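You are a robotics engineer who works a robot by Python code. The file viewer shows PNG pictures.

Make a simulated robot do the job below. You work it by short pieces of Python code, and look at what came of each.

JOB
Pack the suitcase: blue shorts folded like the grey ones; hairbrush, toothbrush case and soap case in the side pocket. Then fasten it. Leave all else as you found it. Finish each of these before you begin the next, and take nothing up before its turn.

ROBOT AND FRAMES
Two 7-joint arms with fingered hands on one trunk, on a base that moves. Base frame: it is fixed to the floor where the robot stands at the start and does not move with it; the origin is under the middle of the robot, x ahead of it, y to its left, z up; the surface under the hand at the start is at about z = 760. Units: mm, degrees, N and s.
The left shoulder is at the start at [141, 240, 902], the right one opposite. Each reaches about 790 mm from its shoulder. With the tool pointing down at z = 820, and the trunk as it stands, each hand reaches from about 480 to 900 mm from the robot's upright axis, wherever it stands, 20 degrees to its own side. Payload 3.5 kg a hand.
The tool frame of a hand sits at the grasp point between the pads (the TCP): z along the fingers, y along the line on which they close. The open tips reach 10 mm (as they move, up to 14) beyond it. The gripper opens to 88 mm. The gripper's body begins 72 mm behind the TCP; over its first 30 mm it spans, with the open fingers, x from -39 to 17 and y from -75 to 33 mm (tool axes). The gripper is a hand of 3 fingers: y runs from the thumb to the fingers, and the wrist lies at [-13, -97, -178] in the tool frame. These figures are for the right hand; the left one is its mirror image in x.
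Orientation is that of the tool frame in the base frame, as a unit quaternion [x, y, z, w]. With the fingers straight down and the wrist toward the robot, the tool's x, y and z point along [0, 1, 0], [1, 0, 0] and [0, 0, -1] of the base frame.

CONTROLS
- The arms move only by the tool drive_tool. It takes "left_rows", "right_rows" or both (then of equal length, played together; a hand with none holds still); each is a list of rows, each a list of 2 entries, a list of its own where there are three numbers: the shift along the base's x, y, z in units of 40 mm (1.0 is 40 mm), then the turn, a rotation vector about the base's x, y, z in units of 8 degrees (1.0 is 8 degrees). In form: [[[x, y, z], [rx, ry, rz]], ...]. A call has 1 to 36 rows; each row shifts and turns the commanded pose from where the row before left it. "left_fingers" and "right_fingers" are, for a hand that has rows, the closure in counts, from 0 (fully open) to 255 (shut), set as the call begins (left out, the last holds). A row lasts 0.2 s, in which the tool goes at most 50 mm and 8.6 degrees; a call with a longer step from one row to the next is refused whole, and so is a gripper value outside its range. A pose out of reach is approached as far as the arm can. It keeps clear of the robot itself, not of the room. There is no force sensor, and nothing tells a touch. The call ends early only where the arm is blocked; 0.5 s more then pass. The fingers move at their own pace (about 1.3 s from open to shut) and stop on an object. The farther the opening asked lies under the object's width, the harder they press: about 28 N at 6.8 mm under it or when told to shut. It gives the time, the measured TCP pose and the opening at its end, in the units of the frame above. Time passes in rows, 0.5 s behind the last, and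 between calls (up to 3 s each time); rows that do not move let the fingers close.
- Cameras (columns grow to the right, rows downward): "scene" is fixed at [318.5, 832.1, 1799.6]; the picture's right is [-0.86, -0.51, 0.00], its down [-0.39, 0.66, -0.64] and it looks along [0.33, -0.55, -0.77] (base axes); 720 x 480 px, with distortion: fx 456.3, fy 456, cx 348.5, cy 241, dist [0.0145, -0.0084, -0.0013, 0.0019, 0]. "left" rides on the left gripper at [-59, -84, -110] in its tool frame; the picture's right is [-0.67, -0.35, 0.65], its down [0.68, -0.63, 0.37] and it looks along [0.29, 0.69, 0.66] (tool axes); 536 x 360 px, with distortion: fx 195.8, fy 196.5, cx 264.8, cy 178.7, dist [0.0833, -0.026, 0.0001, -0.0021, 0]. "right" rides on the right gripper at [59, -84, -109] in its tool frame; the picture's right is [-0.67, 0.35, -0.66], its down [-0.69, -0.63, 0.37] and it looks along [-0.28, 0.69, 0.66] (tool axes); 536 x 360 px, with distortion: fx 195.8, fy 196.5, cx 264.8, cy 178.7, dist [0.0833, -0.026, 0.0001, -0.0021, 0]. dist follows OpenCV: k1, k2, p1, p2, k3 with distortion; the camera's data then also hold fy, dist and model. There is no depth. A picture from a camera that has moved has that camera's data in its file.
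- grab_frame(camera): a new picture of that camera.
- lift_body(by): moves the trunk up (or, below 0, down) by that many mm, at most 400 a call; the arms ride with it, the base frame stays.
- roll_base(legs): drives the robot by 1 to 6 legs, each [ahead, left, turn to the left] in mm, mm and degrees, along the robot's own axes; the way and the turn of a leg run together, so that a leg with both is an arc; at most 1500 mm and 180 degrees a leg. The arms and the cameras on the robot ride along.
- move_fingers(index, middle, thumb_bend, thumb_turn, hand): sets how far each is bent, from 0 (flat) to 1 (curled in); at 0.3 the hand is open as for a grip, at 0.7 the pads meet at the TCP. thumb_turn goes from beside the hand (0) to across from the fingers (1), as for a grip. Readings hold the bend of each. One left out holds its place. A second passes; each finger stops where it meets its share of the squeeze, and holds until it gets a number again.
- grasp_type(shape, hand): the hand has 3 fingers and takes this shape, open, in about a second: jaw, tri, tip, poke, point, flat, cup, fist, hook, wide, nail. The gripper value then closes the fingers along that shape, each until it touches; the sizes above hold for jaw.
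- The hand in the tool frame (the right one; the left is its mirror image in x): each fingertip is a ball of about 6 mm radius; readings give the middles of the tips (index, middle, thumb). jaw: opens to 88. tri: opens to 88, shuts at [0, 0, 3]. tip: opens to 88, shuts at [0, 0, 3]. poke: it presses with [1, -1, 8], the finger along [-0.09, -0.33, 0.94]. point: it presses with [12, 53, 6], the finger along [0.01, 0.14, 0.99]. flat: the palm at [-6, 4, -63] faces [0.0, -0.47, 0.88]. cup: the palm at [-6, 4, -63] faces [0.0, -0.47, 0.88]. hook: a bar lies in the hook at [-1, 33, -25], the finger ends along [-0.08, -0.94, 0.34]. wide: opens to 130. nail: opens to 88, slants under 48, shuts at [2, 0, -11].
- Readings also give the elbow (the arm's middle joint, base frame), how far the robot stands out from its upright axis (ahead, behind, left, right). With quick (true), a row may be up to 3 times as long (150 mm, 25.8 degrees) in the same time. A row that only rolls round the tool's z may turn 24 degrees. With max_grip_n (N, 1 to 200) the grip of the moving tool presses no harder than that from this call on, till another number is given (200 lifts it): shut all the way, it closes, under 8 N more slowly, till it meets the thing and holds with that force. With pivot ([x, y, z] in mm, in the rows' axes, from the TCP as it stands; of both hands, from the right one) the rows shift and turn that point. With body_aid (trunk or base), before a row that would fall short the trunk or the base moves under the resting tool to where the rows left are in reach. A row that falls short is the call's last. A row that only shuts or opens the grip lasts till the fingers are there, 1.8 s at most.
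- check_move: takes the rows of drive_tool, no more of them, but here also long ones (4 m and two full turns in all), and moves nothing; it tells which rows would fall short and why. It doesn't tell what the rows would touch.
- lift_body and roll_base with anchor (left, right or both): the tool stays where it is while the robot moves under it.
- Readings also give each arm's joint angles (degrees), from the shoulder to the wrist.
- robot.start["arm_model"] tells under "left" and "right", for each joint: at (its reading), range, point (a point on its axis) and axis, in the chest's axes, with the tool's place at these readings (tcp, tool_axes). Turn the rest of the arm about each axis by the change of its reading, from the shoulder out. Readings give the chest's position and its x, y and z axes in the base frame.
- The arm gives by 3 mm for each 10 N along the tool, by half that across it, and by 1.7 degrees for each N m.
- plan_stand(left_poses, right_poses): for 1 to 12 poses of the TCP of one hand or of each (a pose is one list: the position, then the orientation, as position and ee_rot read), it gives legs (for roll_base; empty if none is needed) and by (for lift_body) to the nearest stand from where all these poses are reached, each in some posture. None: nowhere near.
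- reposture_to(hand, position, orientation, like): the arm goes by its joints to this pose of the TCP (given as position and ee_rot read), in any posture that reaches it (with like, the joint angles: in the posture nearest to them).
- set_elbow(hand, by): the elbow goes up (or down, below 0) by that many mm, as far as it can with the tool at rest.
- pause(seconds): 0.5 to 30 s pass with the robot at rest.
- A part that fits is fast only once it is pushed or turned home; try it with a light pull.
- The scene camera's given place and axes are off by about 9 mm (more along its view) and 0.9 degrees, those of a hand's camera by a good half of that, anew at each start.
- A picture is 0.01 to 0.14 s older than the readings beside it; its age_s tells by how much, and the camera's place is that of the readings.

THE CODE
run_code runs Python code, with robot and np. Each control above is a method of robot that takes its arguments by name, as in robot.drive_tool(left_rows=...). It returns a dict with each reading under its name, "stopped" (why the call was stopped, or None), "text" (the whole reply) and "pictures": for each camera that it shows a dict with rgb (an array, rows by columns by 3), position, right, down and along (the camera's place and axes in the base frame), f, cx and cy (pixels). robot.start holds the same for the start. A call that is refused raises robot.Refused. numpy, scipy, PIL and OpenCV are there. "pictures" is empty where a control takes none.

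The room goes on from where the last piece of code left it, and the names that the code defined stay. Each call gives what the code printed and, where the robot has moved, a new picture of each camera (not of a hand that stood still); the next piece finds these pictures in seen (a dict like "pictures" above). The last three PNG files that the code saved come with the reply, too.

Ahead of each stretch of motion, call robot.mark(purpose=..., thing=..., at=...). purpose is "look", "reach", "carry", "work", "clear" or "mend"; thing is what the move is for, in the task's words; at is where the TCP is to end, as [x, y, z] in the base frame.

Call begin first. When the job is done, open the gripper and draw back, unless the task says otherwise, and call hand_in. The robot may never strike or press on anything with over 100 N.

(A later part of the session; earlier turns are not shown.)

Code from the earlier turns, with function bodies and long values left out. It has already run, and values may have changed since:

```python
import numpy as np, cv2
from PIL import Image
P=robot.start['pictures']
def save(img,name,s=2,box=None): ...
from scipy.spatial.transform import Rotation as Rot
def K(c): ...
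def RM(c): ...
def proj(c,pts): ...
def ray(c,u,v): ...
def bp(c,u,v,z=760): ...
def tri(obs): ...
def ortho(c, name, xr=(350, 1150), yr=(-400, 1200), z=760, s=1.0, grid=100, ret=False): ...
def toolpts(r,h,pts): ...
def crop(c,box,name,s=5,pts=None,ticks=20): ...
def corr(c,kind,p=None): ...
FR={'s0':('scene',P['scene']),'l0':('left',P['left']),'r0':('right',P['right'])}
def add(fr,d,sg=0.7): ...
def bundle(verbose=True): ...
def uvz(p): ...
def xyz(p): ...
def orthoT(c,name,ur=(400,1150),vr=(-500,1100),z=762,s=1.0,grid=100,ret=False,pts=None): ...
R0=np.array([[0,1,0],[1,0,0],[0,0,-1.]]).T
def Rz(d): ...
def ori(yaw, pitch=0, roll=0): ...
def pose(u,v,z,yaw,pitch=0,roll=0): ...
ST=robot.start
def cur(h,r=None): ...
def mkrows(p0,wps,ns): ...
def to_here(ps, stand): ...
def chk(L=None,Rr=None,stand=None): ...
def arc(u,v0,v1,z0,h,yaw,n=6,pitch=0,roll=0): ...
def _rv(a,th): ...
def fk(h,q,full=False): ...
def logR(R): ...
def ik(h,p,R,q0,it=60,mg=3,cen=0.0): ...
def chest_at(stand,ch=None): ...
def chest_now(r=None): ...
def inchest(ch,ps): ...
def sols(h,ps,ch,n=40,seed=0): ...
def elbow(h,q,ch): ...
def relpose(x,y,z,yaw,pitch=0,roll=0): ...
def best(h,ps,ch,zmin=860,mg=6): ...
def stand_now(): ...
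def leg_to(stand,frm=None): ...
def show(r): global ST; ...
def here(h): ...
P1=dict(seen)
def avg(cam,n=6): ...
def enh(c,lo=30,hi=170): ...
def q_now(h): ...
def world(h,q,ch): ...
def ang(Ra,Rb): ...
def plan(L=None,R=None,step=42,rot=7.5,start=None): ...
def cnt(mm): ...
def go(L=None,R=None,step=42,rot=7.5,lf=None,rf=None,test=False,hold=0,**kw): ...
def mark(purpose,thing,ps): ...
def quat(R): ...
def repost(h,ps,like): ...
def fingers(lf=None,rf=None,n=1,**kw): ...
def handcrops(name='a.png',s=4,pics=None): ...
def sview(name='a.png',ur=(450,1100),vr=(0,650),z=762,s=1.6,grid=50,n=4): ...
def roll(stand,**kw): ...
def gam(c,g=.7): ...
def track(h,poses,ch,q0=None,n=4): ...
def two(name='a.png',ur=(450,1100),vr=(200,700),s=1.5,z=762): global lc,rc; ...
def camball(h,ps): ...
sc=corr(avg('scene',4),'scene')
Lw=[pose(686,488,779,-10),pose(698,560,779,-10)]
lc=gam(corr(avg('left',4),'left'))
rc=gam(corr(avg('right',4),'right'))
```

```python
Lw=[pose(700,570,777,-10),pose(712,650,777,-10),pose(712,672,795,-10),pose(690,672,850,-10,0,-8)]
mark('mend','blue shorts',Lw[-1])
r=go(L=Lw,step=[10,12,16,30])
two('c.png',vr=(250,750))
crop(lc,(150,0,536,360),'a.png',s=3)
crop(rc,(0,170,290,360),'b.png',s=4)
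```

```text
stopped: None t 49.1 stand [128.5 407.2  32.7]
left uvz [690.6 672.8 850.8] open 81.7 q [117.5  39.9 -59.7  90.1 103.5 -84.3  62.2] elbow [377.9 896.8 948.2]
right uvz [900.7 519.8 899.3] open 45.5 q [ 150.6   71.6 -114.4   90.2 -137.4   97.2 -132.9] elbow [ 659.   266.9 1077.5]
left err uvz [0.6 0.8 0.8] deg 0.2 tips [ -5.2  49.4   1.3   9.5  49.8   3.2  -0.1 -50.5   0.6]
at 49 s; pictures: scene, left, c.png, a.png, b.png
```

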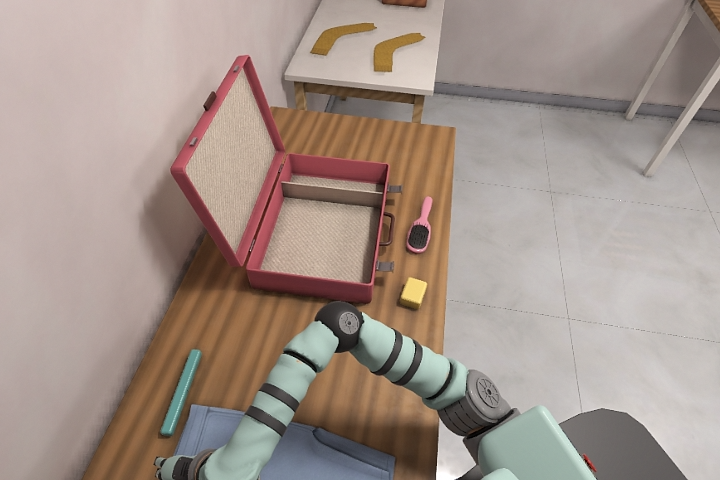

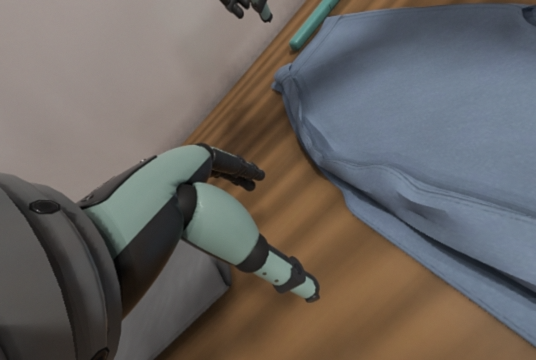

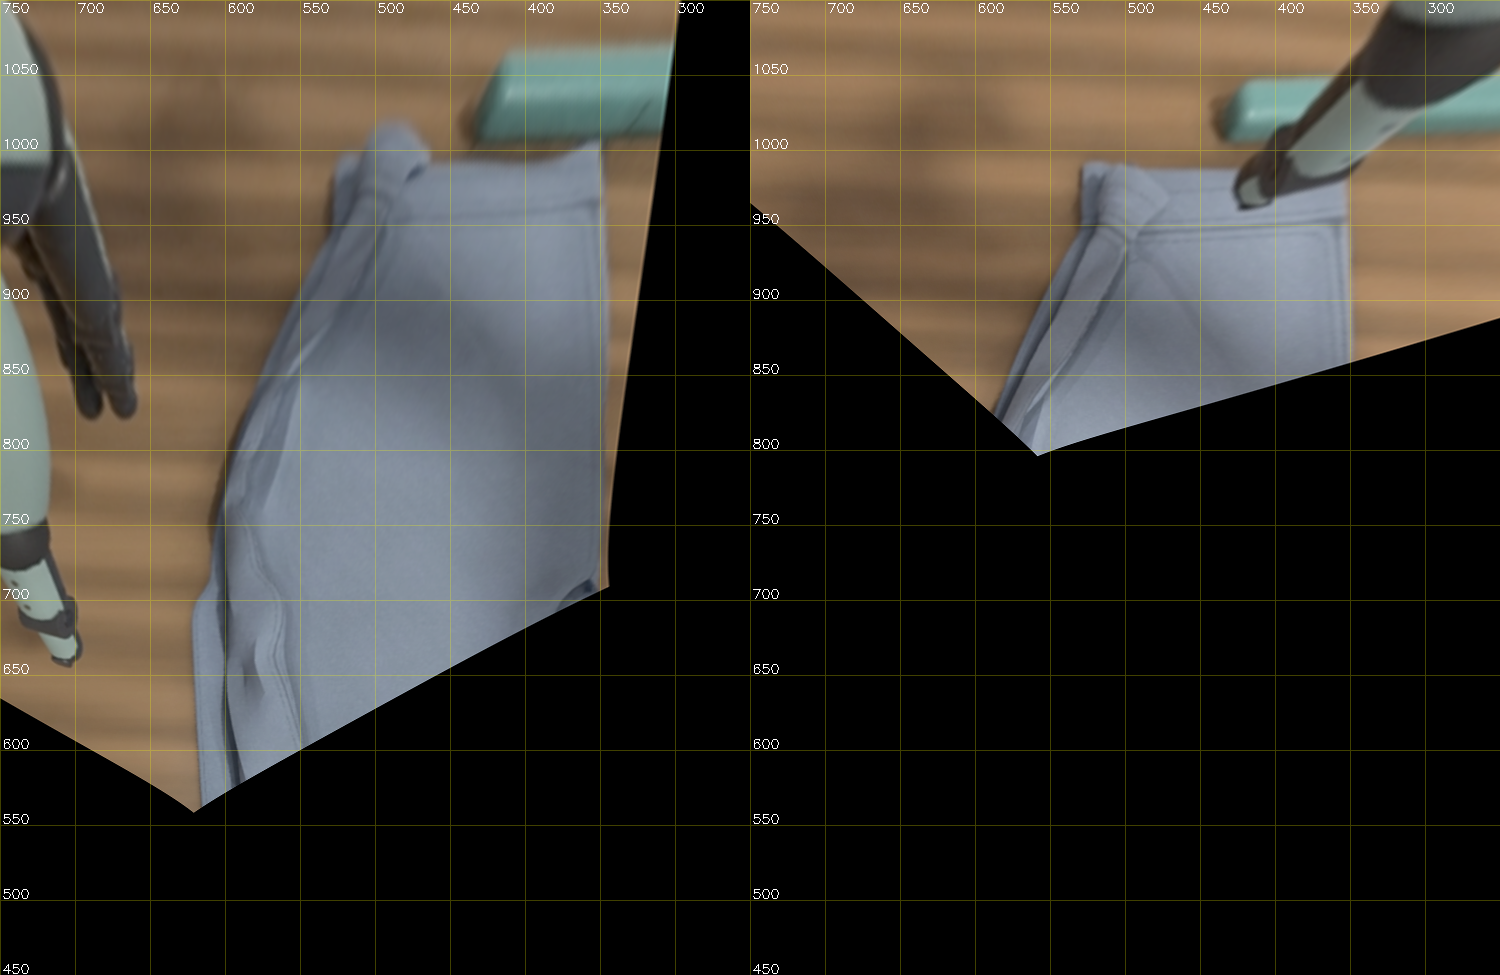

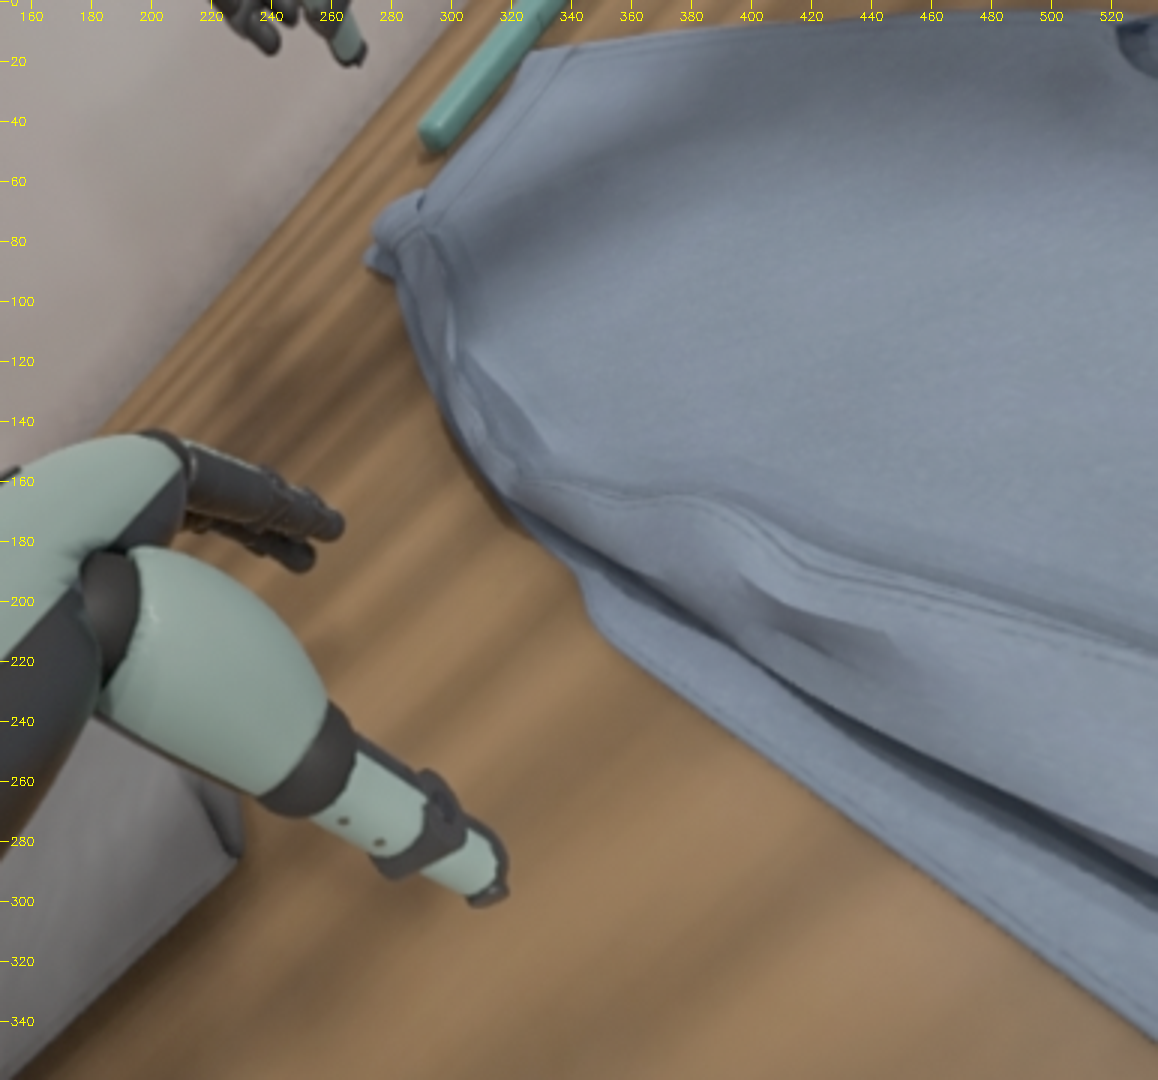

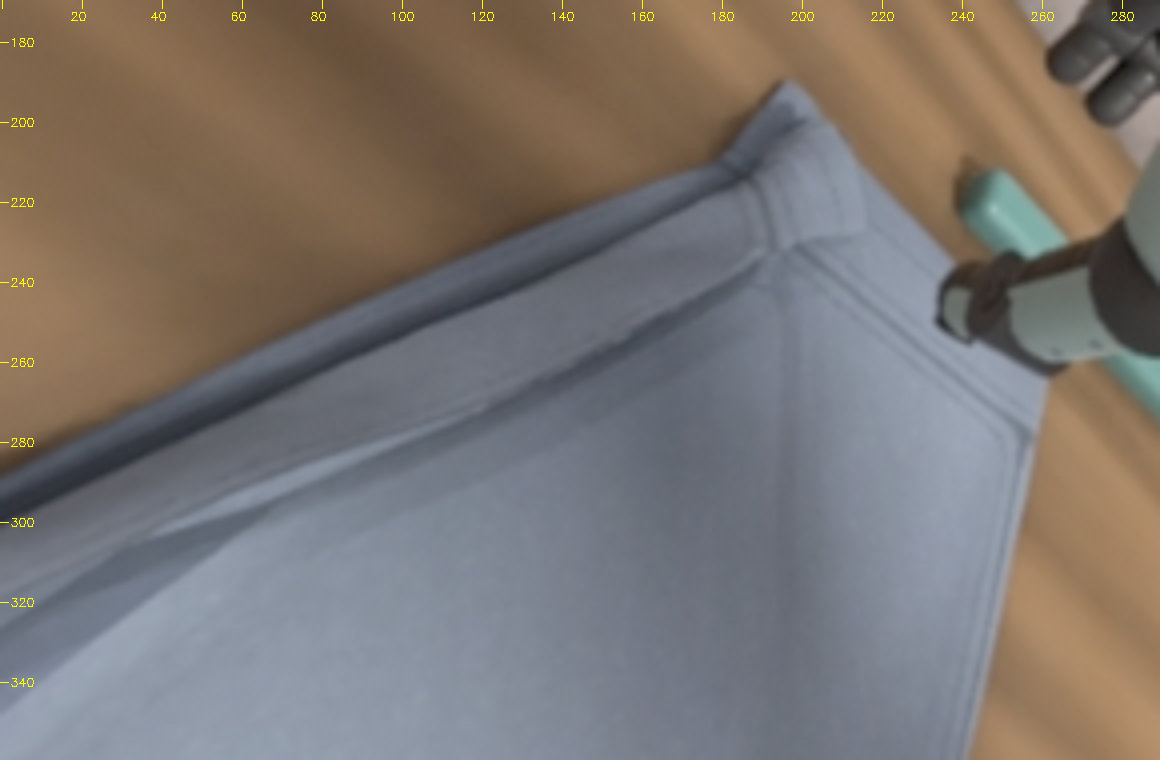

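```python
Lw=[pose(650,590,830,-8,1,-3),pose(606,528,800,-8,1.3),pose(606,528,776,-8,1.3),pose(608,560,775,-8,1.3),pose(612,665,773,-8,1.3),pose(612,680,790,-8,1.3),pose(620,670,860,-8,0,-12)]
Rw=[pose(903,495,845,-10,5,-4),pose(908,478,802,-20,1),pose(908,478,777,-20,1),pose(912,505,776,-18,1),pose(922,590,774,-5,1),pose(920,600,792,-3,2),pose(890,540,880,0,10,-10)]
go(L=Lw,R=Rw,step=[40,35,12,12,13,16,35],test=True)
track('right',Rw,chest_now()); track('left',Lw,chest_now());
```

```text
rows [27, 27] every row is in reach

   right [903. 495. 845.] q [ 140.3   75.6 -108.5   91.6 -138.3   97.8 -123.4] err 0 0 elbow [ 675.9  253.1 1041.8] wrist [ 792.6  514.2 1014.2]
   right [908. 478. 802.] q [ 134.    76.9 -106.6   90.9 -137.2   97.  -113.6] err 0 0 elbow [ 682.7  246.2 1021.5] wrist [809.7 500.3 978.1]
   right [908. 478. 777.] q [ 131.1   76.5 -106.8   91.7 -137.8   94.4 -110.1] err 0 0 elbow [ 686.2  247.6 1012.1] wrist [809.7 500.3 953.1]
   right [912. 505. 776.] q [ 131.2   72.  -107.3   87.6 -135.9   92.4 -110.5] err 0 0 elbow [ 690.1  271.2 1012.4] wrist [813.  523.8 952.1]
   right [922. 590. 774.] q [ 129.9   59.9 -106.3   74.4 -128.9   82.2 -118.3] err 0 0 elbow [ 693.4  334.6 1004.5] wrist [821.3 586.1 950.1]
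   right [920. 600. 792.] q [ 132.3   59.1 -107.1   73.9 -128.    82.  -120. ] err 0 0 elbow [ 689.9  339.1 1014. ] wrist [816.4 592.7 966.3]
   right [890. 540. 880.] q [ 146.6   68.4 -112.1   90.3 -139.    97.9 -129.2] err 0 0 elbow [ 668.6  288.8 1066.5] wrist [ 763.8  558.4 1037.8]
   left [650. 590. 830.] q [121.5  33.9 -65.9 102.2  95.1 -89.1  84.7] err 0 0 elbow [403.3 865.8 958.8] wrist [ 554.   625.6 1005.2]
   left [606. 528. 800.] q [124.5  26.5 -71.  110.2  91.4 -95.3 102.4] err 0 0 elbow [424.2 829.1 962.6] wrist [507.8 554.6 975.5]
   left [606. 528. 776.] q [121.1  25.4 -72.  110.9  87.4 -95.4 103.1] err 0 0 elbow [426.5 829.9 942. ] wrist [507.8 554.6 951.6]
   left [608. 560. 775.] q [118.2  30.5 -70.6 113.1  87.  -94.3  99. ] err 0 0 elbow [412.4 856.3 934.1] wrist [509.8 586.6 950.5]
   left [612. 665. 773.] q [109.9  46.5 -65.7 116.1  87.2 -87.3  81.9] err 0 0 elbow [352.3 927.  917. ] wrist [513.7 691.6 948.5]
   left [612. 680. 790.] q [110.9  49.  -64.1 115.6  90.6 -87.1  79. ] err 0 0 elbow [343.  934.3 926.6] wrist [513.7 706.5 965.5]
   left [620. 670. 860.] q [115.   50.  -57.3 107.4 106.3 -84.6  73.7] err 0 0 elbow [341.6 933.  950.9] wrist [ 530.8  732.3 1031.3]
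at 51 s; pictures: scene
```

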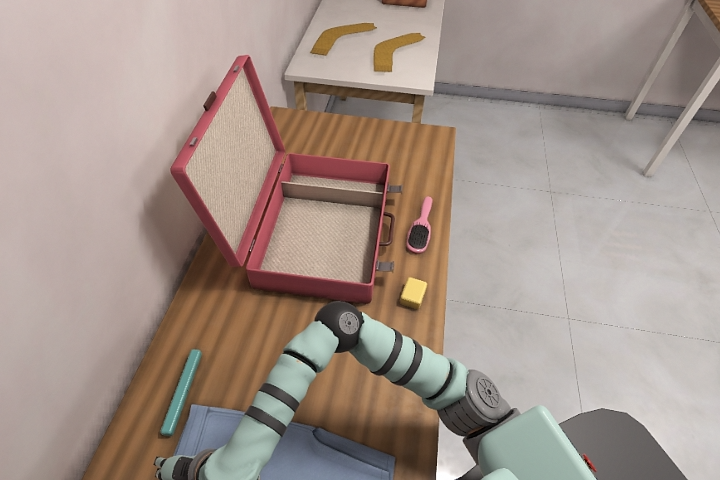

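```python
Lw[1]=pose(606,522,800,-8,1.3);Lw[2]=pose(606,522,776,-8,1.3);Lw[3]=pose(608,555,775,-8,1.3)
mark('mend','blue shorts',Lw[-1])
r=go(L=Lw,R=Rw,step=[40,35,12,12,13,16,35],rf=0)
two('c.png',vr=(250,750))
crop(lc,(150,0,536,360),'a.png',s=3)
crop(rc,(0,170,290,360),'b.png',s=4)
```

```text
stopped: None t 57.4 stand [128.4 407.2  32.7]
left uvz [619.4 671.4 861.8] open 81.7 q [119.1  52.1 -62.2 108.2 106.9 -80.1  73.1] elbow [333.1 937.1 970. ]
right uvz [893.1 541.1 881.4] open 88.0 q [ 148.7   68.4 -114.5   90.2 -137.1   96.5 -128.8] elbow [ 665.5  286.7 1073.5]
left err uvz [-0.6  1.4  1.8] deg 0.2 tips [ -5.2  49.4   1.3   9.5  49.8   3.2  -0.1 -50.5   0.6]
right err uvz [3.1 1.1 1.4] deg 0.2 tips [  4.4  49.1   1.4  -9.7  50.2   3.4   0.1 -49.9   1.2]
at 58 s; pictures: scene, right, left, c.png, a.png, b.png
```

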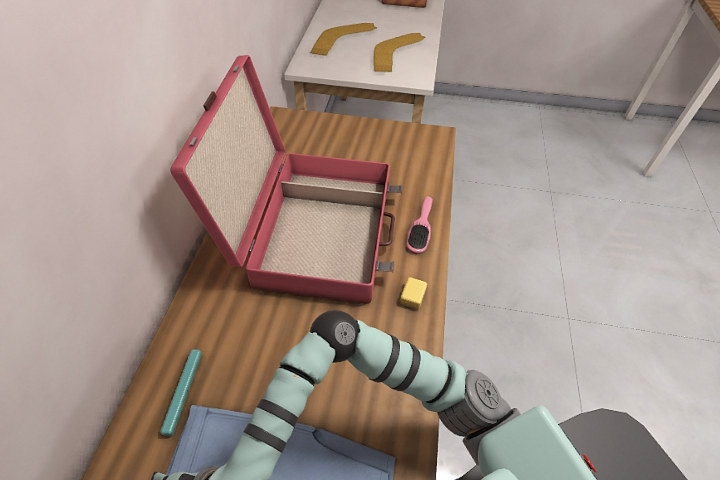

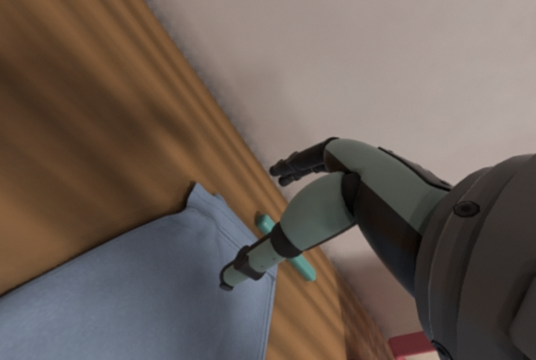

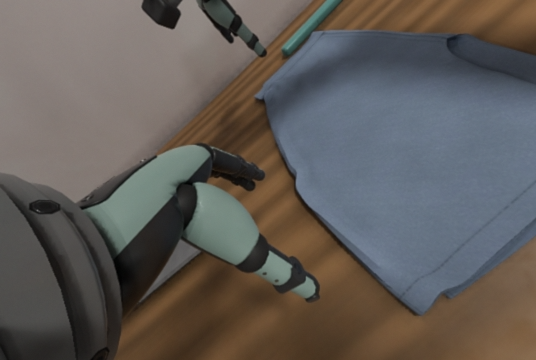

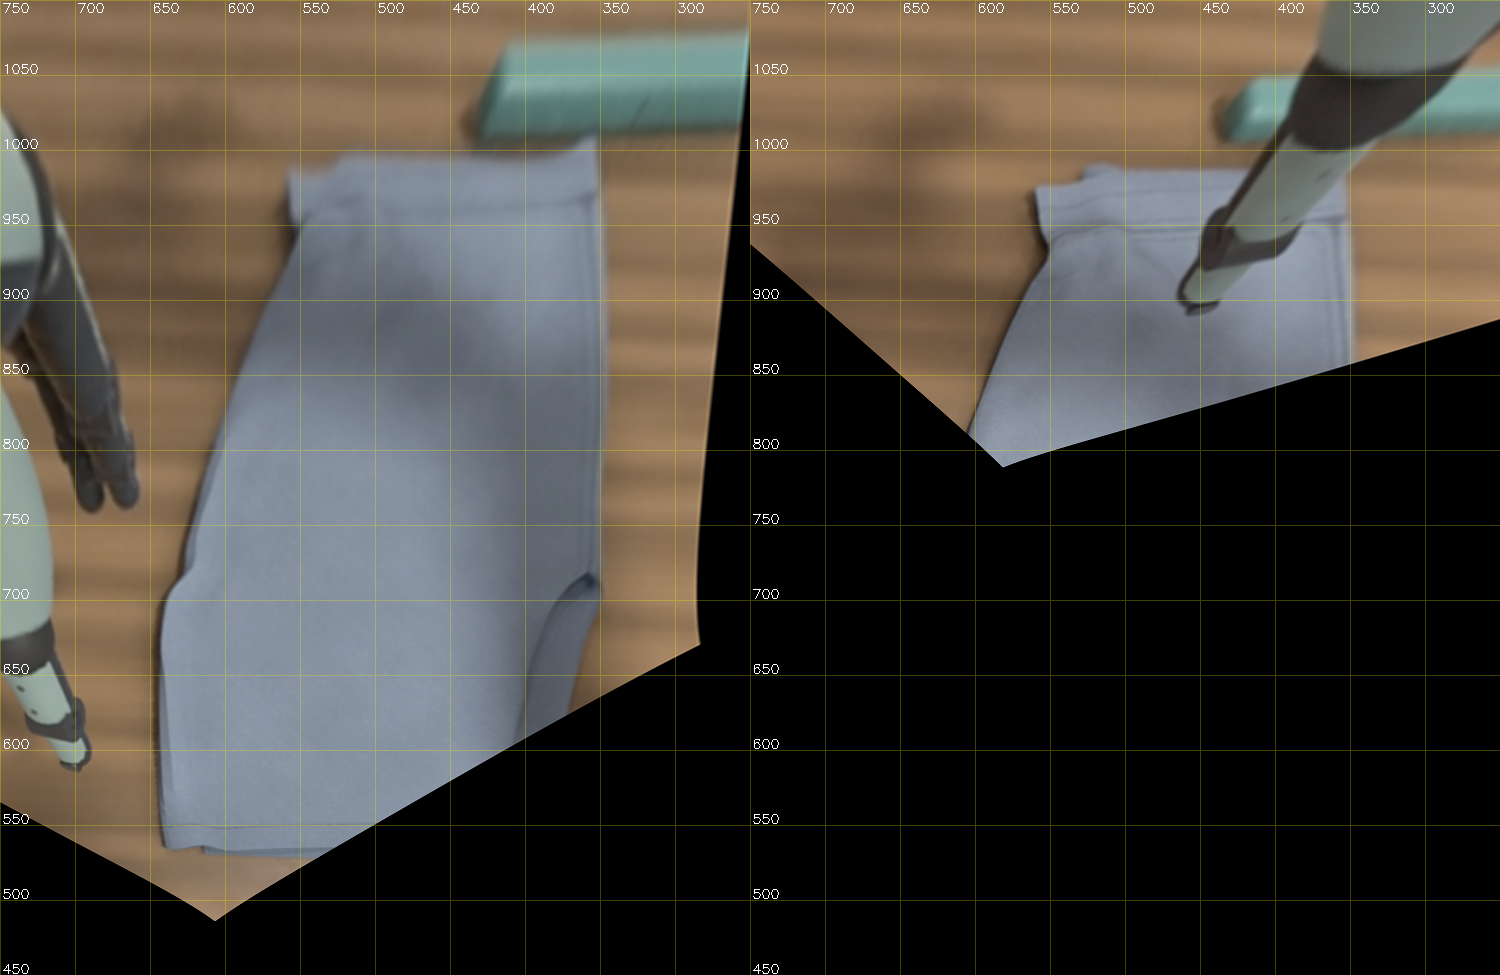

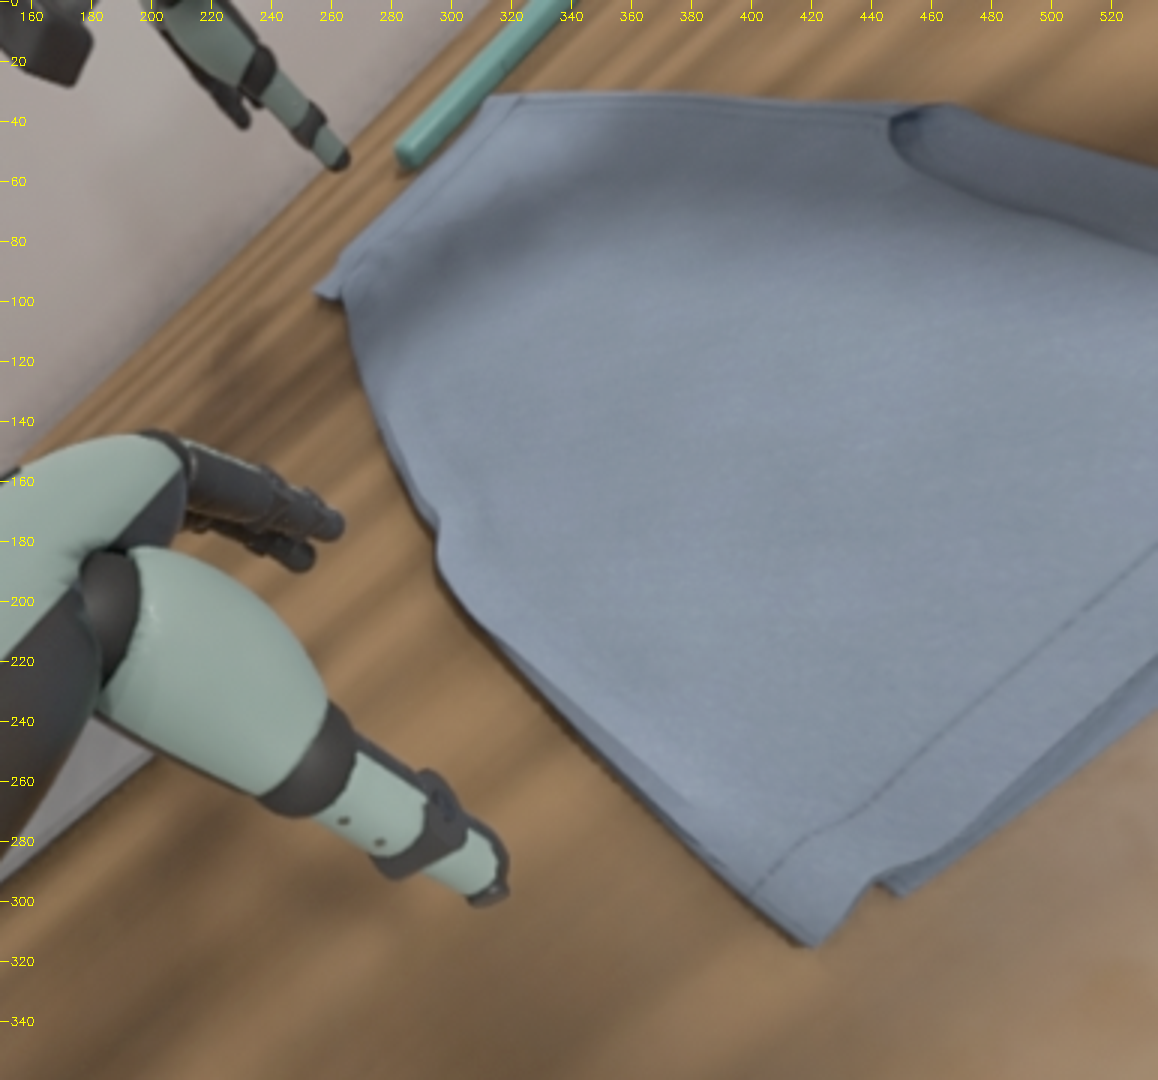

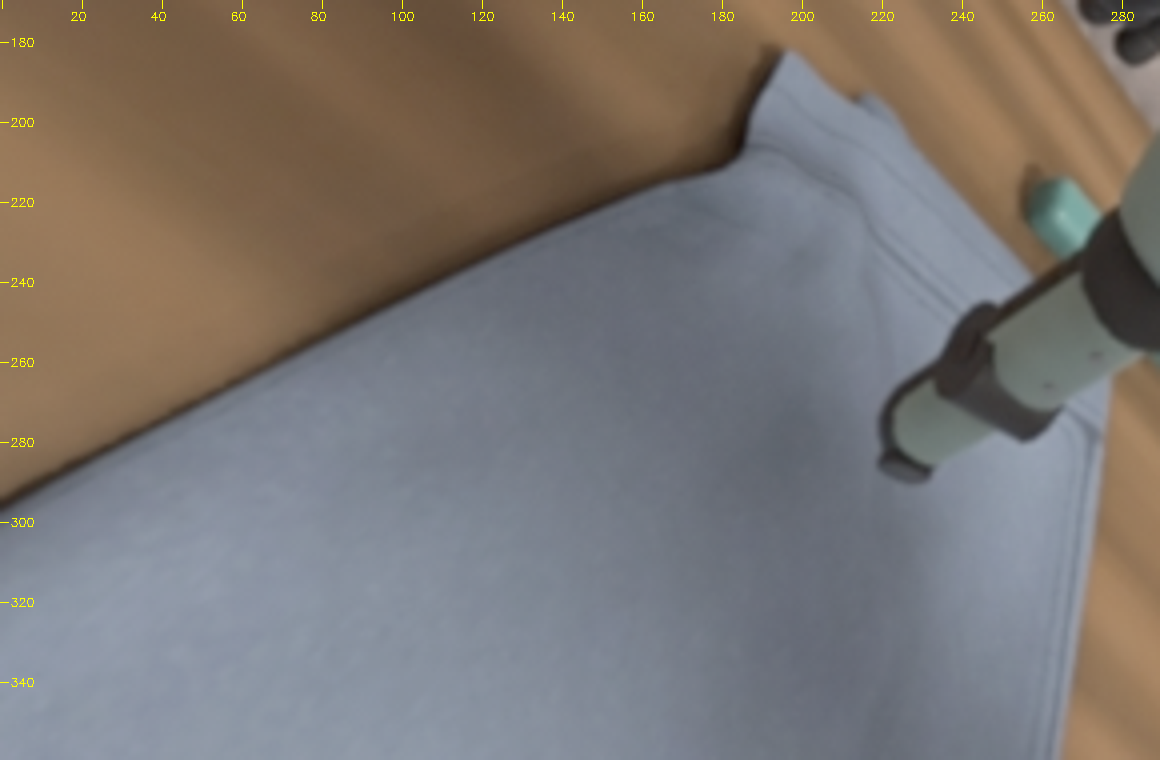

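```python
def robview(c,xyh,z,s=1.0):
    n=int(700*s); g=350-(np.arange(n)+.5)/s; X,Y=np.meshgrid(g,g,indexing='ij')
    p=np.stack([X.ravel(),Y.ravel(),np.full(X.size,z)],1)@Rz(xyh[2]).T+[xyh[0],xyh[1],0]
    uv=proj(c,p).astype(np.float32); im=np.ascontiguousarray(cv2.remap(gam(c,.6)['rgb'],uv[:,0].reshape(n,n),uv[:,1].reshape(n,n),cv2.INTER_CUBIC))
    for v in (-250,-160,0,160,250):
        k=int((350-v)*s); cv2.line(im,(k,0),(k,n),(255,255,0),1); cv2.line(im,(0,k),(n,k),(255,255,0),1)
    return im
Image.fromarray(np.hstack([robview(corr(P['scene'],'scene'),(0,0,0),690),robview(corr(P1['scene'],'scene'),(114,85,52.3),690)])).save('a.png')
l1=corr(FR['l1'][1],'left')
# table's front face in the earlier low view: top edge and bottom edge
for (u,v) in [(450,133.5),(450,138)]:
    d=uvz(ray(l1,u,v)); o=uvz(l1['position']); print(o+d*(437-o[0])/d[0])
```

```text
[437.  451.6 753.4]
[437.  452.  740.3]
at 58 s; pictures: a.png
```

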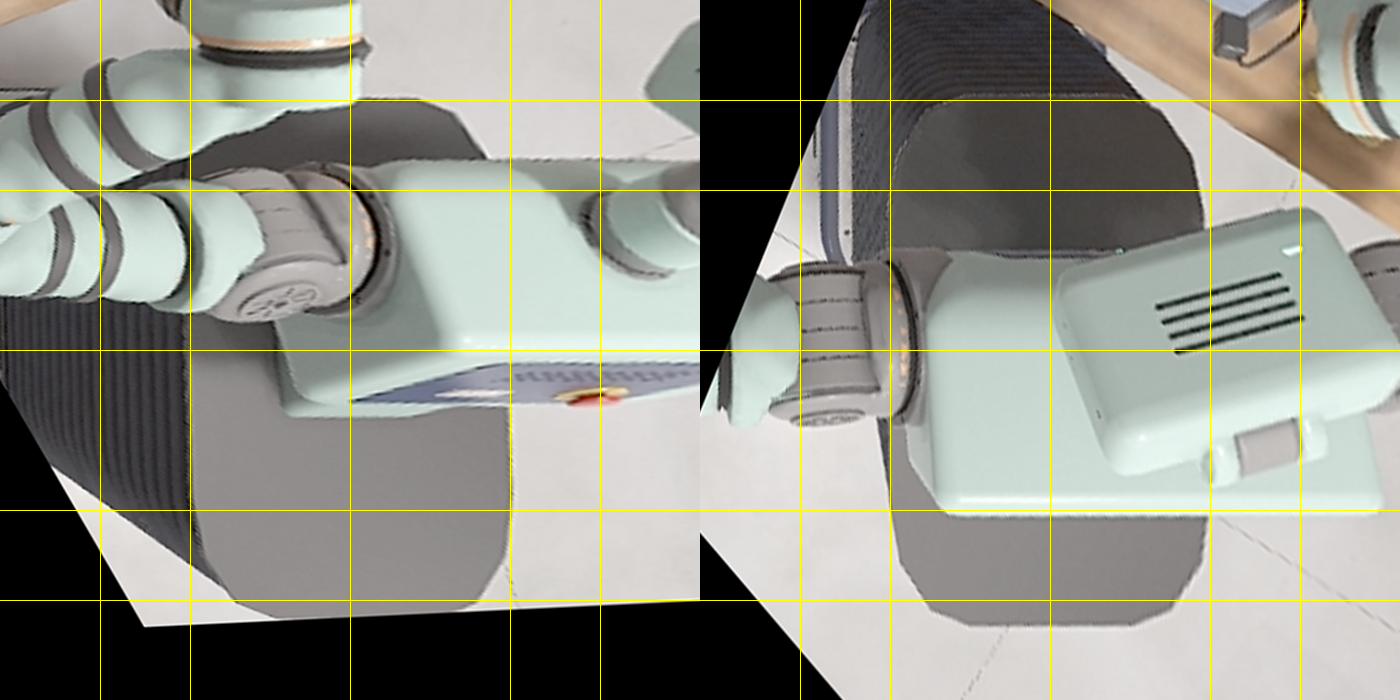

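```python
mark('reach','blue shorts',pose(976,385,770,25))
r=roll((188,447,0))
sview('a.png',ur=(450,1100),vr=(250,650),z=770,s=1.8)
two('c.png',vr=(250,750),z=770)
```

```text
stopped: None t 60.0 stand [187.7 447.6  -0.7]
left uvz [742.  402.5 860.1] open 81.7 q [119.1  52.2 -62.2 108.4 106.7 -80.1  73.3] elbow [646.5 779.4 969.1]
right uvz [900.  143.2 881. ] open 88.0 q [ 148.8   68.3 -114.5   90.2 -137.1   96.7 -128.8] elbow [ 566.9   57.9 1075.6]
at 61 s; pictures: scene, right, left, a.png, c.png
```

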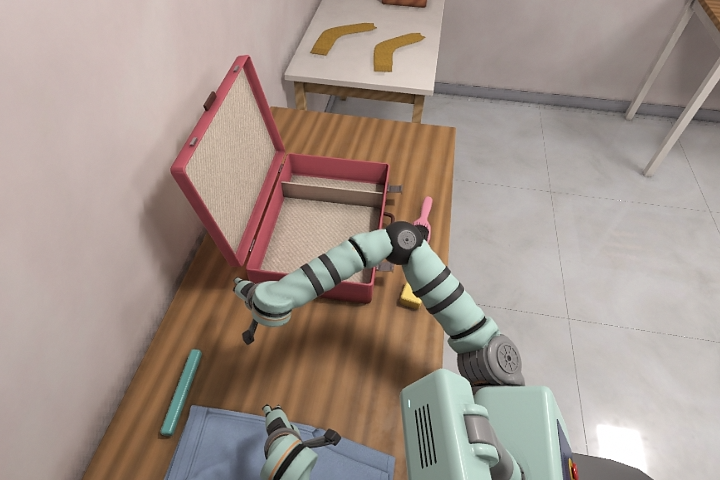

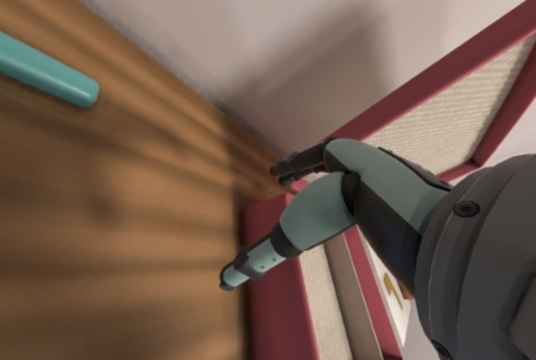

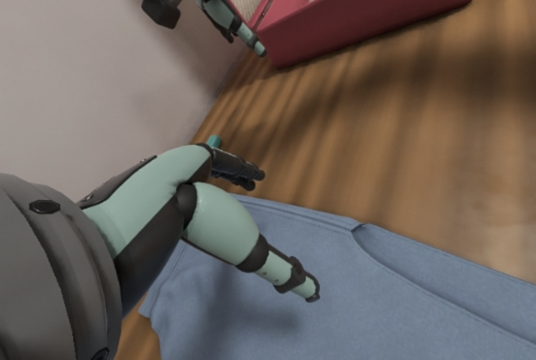

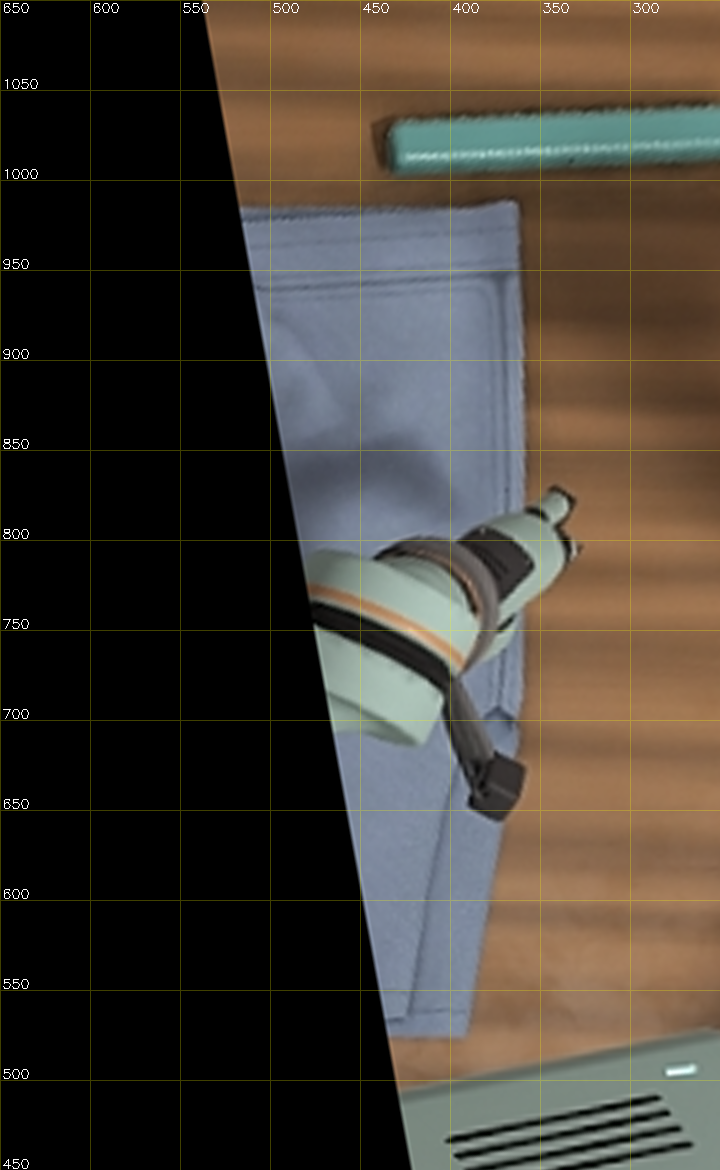

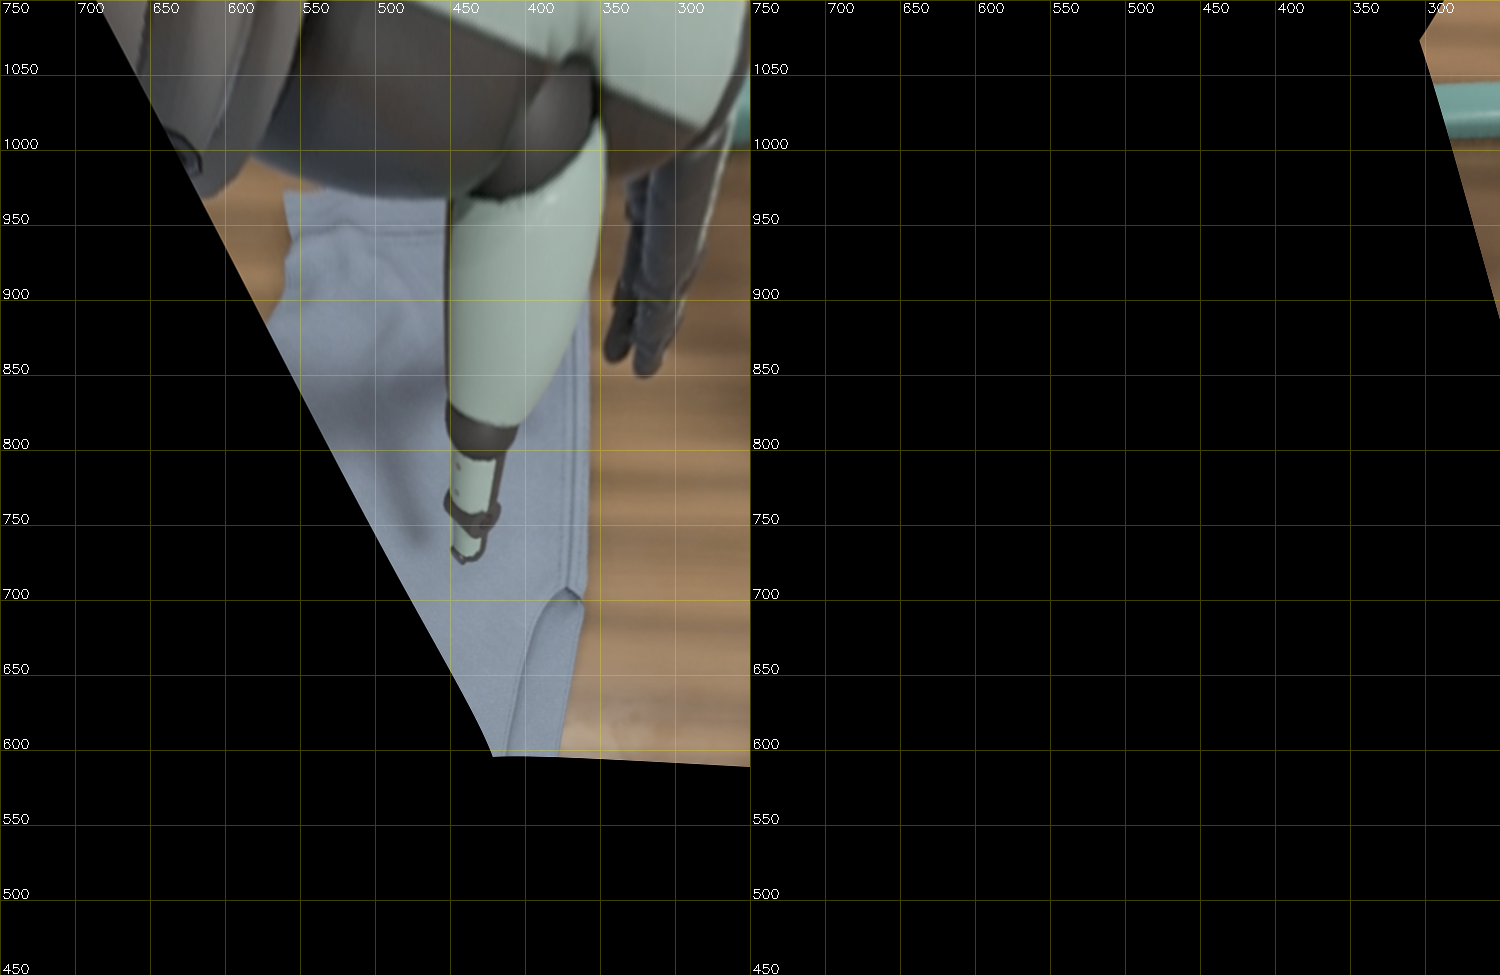

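```python
def poseP(u,v,z,yaw,th=0):
    return (xyz([u,v,z]),Rz(20)@Rot.from_euler('y',-th,degrees=True).as_matrix()@Rz(yaw)@R0)
yw=22
pre=lambda s,v:[poseP(930,v+s*10,850,-s*yw,5),poseP(965,v,805,-s*yw),poseP(965,v,768,-s*yw),poseP(958,v,800,-s*yw,4),poseP(925,v,870,-s*yw,18),poseP(877,v,928,-s*yw,32)]
Lw=pre(1,512);Rw=pre(-1,383)
go(L=Lw,R=Rw,test=True)
track('left',Lw,chest_now()); track('right',Rw,chest_now());
ch2=chest_at((-52,447,0))
e=lambda s,v:[poseP(637,v,928,-s*yw,32),poseP(590,v,870,-s*yw,40),poseP(545,v,795,-s*yw,42)]
track('left',e(1,512),ch2); track('right',e(-1,383),ch2);
```

```text
rows [16, 16] every row is in reach

   left [930. 522. 850.] q [114.7  51.6 -61.9  80.   92.6 -82.8  58. ] err 0 0 elbow [648.7 781.7 949.2] wrist [ 829.7  570.1 1019.7]
   left [965. 512. 805.] q [112.   41.9 -59.2  62.9  92.3 -81.4  47.7] err 0 0 elbow [663.  738.6 922.7] wrist [879.9 560.1 982.8]
   left [965. 512. 768.] q [107.3  41.  -57.8  64.3  87.6 -78.7  47.6] err 0 0 elbow [662.2 741.3 898.3] wrist [879.9 560.1 945.8]
   left [958. 512. 800.] q [108.   43.8 -56.   71.   85.2 -80.8  51.9] err 0 0 elbow [659.3 754.5 906.9] wrist [860.7 560.1 971.4]
   left [925. 512. 870.] q [109.5  52.7 -55.4  91.9  75.8 -82.7  65.2] err 0 0 elbow [645.5 794.3 929.1] wrist [ 789.1  560.1 1012.8]
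   left [877. 512. 928.] q [110.8  59.2 -53.8 110.3  67.2 -88.7  77.8] err 0 0 elbow [630.8 821.8 946.2] wrist [ 710.6  560.1 1033.7]
   right [930. 373. 850.] q [ 134.8   53.1  -95.4   78.7 -109.1   60.6 -158.3] err 0 0 elbow [ 628.5  120.1 1027.4] wrist [ 829.8  325.  1019.8]
   right [965. 383. 805.] q [ 134.9   42.8 -106.8   62.2  -90.1   53.1 -167.5] err 2 0 elbow [ 645.3  169.5 1016.4] wrist [877.3 335.5 981.8]
   right [965. 383. 768.] q [ 128.3   42.7 -100.5   62.5  -98.2   53.3 -165.4] err 0 0 elbow [653.  163.5 986.1] wrist [880.  335.  945.9]
   right [958. 383. 800.] q [ 131.6   46.4 -100.3   69.5 -103.9   53.  -159.2] err 0 0 elbow [ 644.6  148.8 1005.8] wrist [860.8 335.  971.5]
   right [925. 383. 870.] q [ 140.5   56.1 -102.3   90.8 -125.9   52.8 -136.5] err 0 0 elbow [ 614.2  110.2 1050.4] wrist [ 789.2  335.  1012.9]
   right [877. 383. 928.] q [ 143.5   63.9  -97.2  109.6 -149.7   64.8 -125.1] err 0 0 elbow [ 589.3   76.2 1064. ] wrist [ 710.7  335.  1033.7]
   left [637. 512. 928.] q [116.1  61.1 -61.1 109.9  67.3 -84.1  79.5] err 0 0 elbow [382.7 825.5 967.6] wrist [ 470.5  560.1 1033.6]
   left [590. 512. 870.] q [104.9  62.3 -61.8 127.2  49.8 -92.6  94.1] err 0 0 elbow [377.1 843.8 921.5] wrist [410.4 560.1 951.5]
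   left [545. 512. 795.] q [  90.    58.2  -63.   136.6   35.4 -102.3  100.7] err 0 0 elbow [368.7 846.6 850.5] wrist [362.7 560.1 870.2]
   right [637. 383. 928.] q [ 142.3   64.6  -95.7  109.9 -150.2   65.9 -126. ] err 0 0 elbow [ 351.8   74.7 1060.1] wrist [ 470.6  335.  1033.7]
   right [590. 383. 870.] q [ 148.8   66.6 -103.9  118.4 -148.6   64.4 -120.8] err 36 11 elbow [ 335.4   68.8 1079.1] wrist [ 438.4  330.6 1020.2]
   right [545. 383. 795.] q [ 153.9   54.8 -110.2  118.3 -146.6   71.6 -113.8] err 85 18 elbow [ 349.1  127.7 1102.8] wrist [419.1 385.8 997.5]
at 63 s; pictures: scene
```

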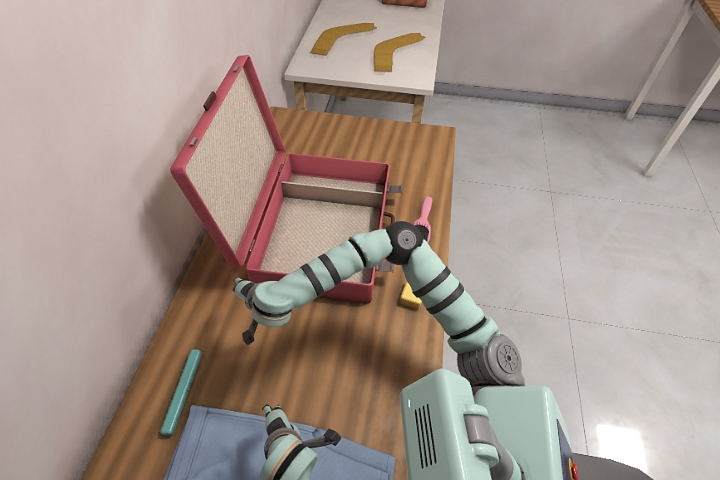

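```python
for u0 in (-52,-110,-160):
  for th in (30,42):
    ch2=chest_at((u0,447,0)); ps=poseP(545,383,795,yw,th)
    print(u0,th,[ (np.round(q).astype(int).tolist(),int(elbow('right',q,ch2)[2])) for q in sols('right',ps,ch2,n=40) if q[5]>0 and q[4]<0])
ch=chest_now()
ps=poseP(900,330,900,yw,5)
q,ep,er=ik('right',*inchest(ch,ps),[125,58,-75,85,95,-75,60]); print(q,ep)
for t in np.linspace(0,1,11):
    T,R,pts=world('right',q_now('right')*(1-t)+q*t,ch); print(round(t,1),uvz(T),'wrist',uvz(pts[5]),'z',np.round(uvz(R[:,2]),1))
```

```text
-52 30 []
-52 42 []
-110 30 []
-110 42 []
-160 30 []
-160 42 []
[126.6  61.9 -73.8  86.4 104.  -79.1  56.7] 0.01711575121667842
0.0 [895.6 144.4 885.5] wrist [ 799.6  228.1 1043.4] z [ 0.1 -0.2 -1. ]
0.1 [894.6 238.9 866. ] wrist [ 800.1  237.8 1045.5] z [ 0.   0.3 -1. ]
0.2 [887.8 332.7 886.2] wrist [ 800.4  246.7 1047.8] z [ 0.   0.7 -0.7]
0.3 [887.3 402.4 941.5] wrist [ 800.5  254.7 1050.3] z [ 0.1  1.  -0.2]
0.4 [ 901.8  432.3 1010.3] wrist [ 800.5  261.7 1052.8] z [0.3 0.9 0.3]
0.5 [ 931.4  422.5 1064.1] wrist [ 800.3  267.8 1055.5] z [0.6 0.6 0.5]
0.6 [ 965.9  387.7 1081.2] wrist [ 800.2  272.8 1058.2] z [0.9 0.2 0.4]
0.7 [ 989.5  349.2 1056.9] wrist [ 800.   276.8 1061.1] z [ 1.  -0.1  0. ]
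0.8 [ 988.4  324.4 1003.9] wrist [ 799.8  279.7 1064. ] z [ 0.9 -0.2 -0.5]
0.9 [957.1 319.7 944.6] wrist [ 799.8  281.4 1066.9] z [ 0.5 -0.2 -0.8]
1.0 [900.1 330.  900. ] wrist [ 799.9  281.9 1069.8] z [ 0.1  0.  -1. ]
at 63 s; pictures: none, as the robot has not moved
```

```python
mark('reach','blue shorts',poseP(965,383,768,yw))
for ps in [poseP(925,370,880,yw,5),poseP(920,365,930,yw,10),poseP(900,350,970,yw,20)]:
    q,ep,er=ik('right',*inchest(ch,ps),[122,56,-70,82,100,-80,57]); print(q,ep)
    try:
        repost('right',ps,q); break
    except robot.Refused as e_: print('refused',e_)
```

```text
[123.3  52.4 -70.2  78.   98.9 -80.   56.7] 0.008365845239033196
stopped: None t 67.2 stand [187.6 447.7  -0.6]
left uvz [741.7 403.1 860.4] open 81.7 q [119.2  52.2 -62.2 108.5 106.8 -80.2  73.4] elbow [646.5 779.4 969.1]
right uvz [926.6 370.1 880.5] open 88.0 q [122.6  52.9 -68.4  79.5  98.3 -81.2  57.9] elbow [636.6 109.4 986.9]
at 67 s; pictures: scene, right
```

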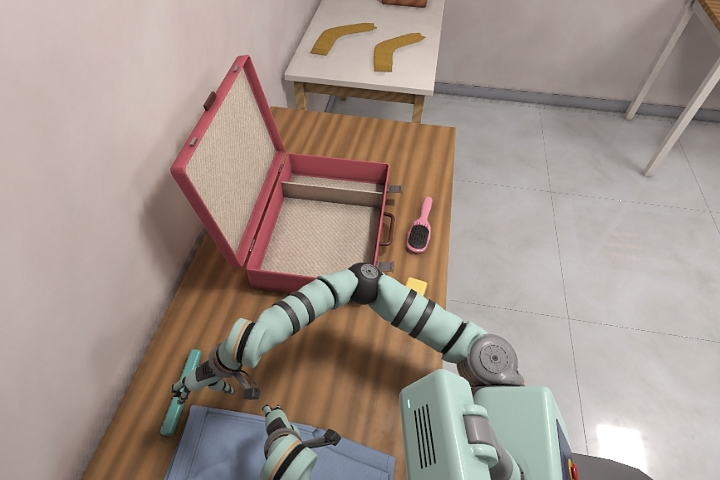

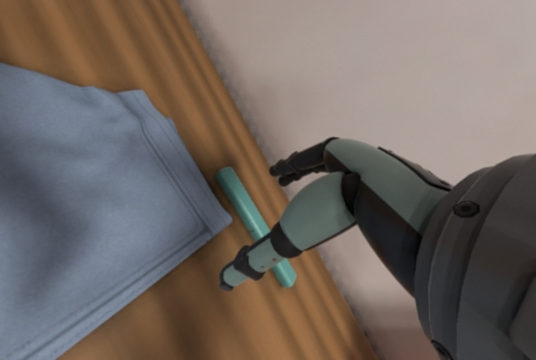

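```python
mark('reach','blue shorts',poseP(965,512,768,-yw))
Lw=[poseP(800,510,860,-30,3),poseP(920,518,840,-yw,2),poseP(965,512,803,-yw)]
Rw=[poseP(935,372,868,yw,4),poseP(955,380,832,yw,2),poseP(965,383,803,yw)]
r=go(L=Lw,R=Rw,step=[42,42,25],lf=cnt(36),rf=cnt(36))
lc=gam(corr(avg('left',3),'left')); rc=gam(corr(avg('right',3),'right'))
def tipsT(h): return uvz(toolpts(ST,h,ST[h+'_fingertips']))
print(tipsT('left'),tipsT('right'))
a=orthoT(lc,None,ur=(880,1060),vr=(340,600),z=768,s=3,grid=20,ret=True,pts=np.vstack([tipsT('left'),tipsT('right')]))
b=orthoT(rc,None,ur=(880,1060),vr=(340,600),z=768,s=3,grid=20,ret=True,pts=np.vstack([tipsT('left'),tipsT('right')]))
Image.fromarray(np.hstack([a,b])).save('a.png')
```

```text
stopped: None t 70.0 stand [187.6 447.7  -0.6]
left uvz [966.3 511.7 803.3] open 36.2 q [114.5  43.8 -64.6  64.5  94.7 -78.4  48.6] elbow [659.6 743.1 937.3]
right uvz [966.  384.2 803.3] open 35.7 q [117.   42.3 -68.6  62.5  96.6 -76.   47.4] elbow [654.5 153.5 945.4]
left err uvz [ 1.3 -0.3  0.3] deg 0.1 tips [ -4.3  24.3   2.7   8.4  23.8   3.1  -0.6 -23.8   1.7]
right err uvz [1.  1.2 0.3] deg 0.2 tips [  4.9  23.7   2.3 -10.2  24.    3.9  -0.1 -24.8   2.3]
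[[987.2 498.5 800.6]
 [991.5 510.5 800.2]
 [944.  520.1 801.6]] [[986.1 397.6 801. ]
 [992.  383.8 799.5]
 [943.  374.8 801. ]]
at 70 s; pictures: scene, right, left, a.png
```

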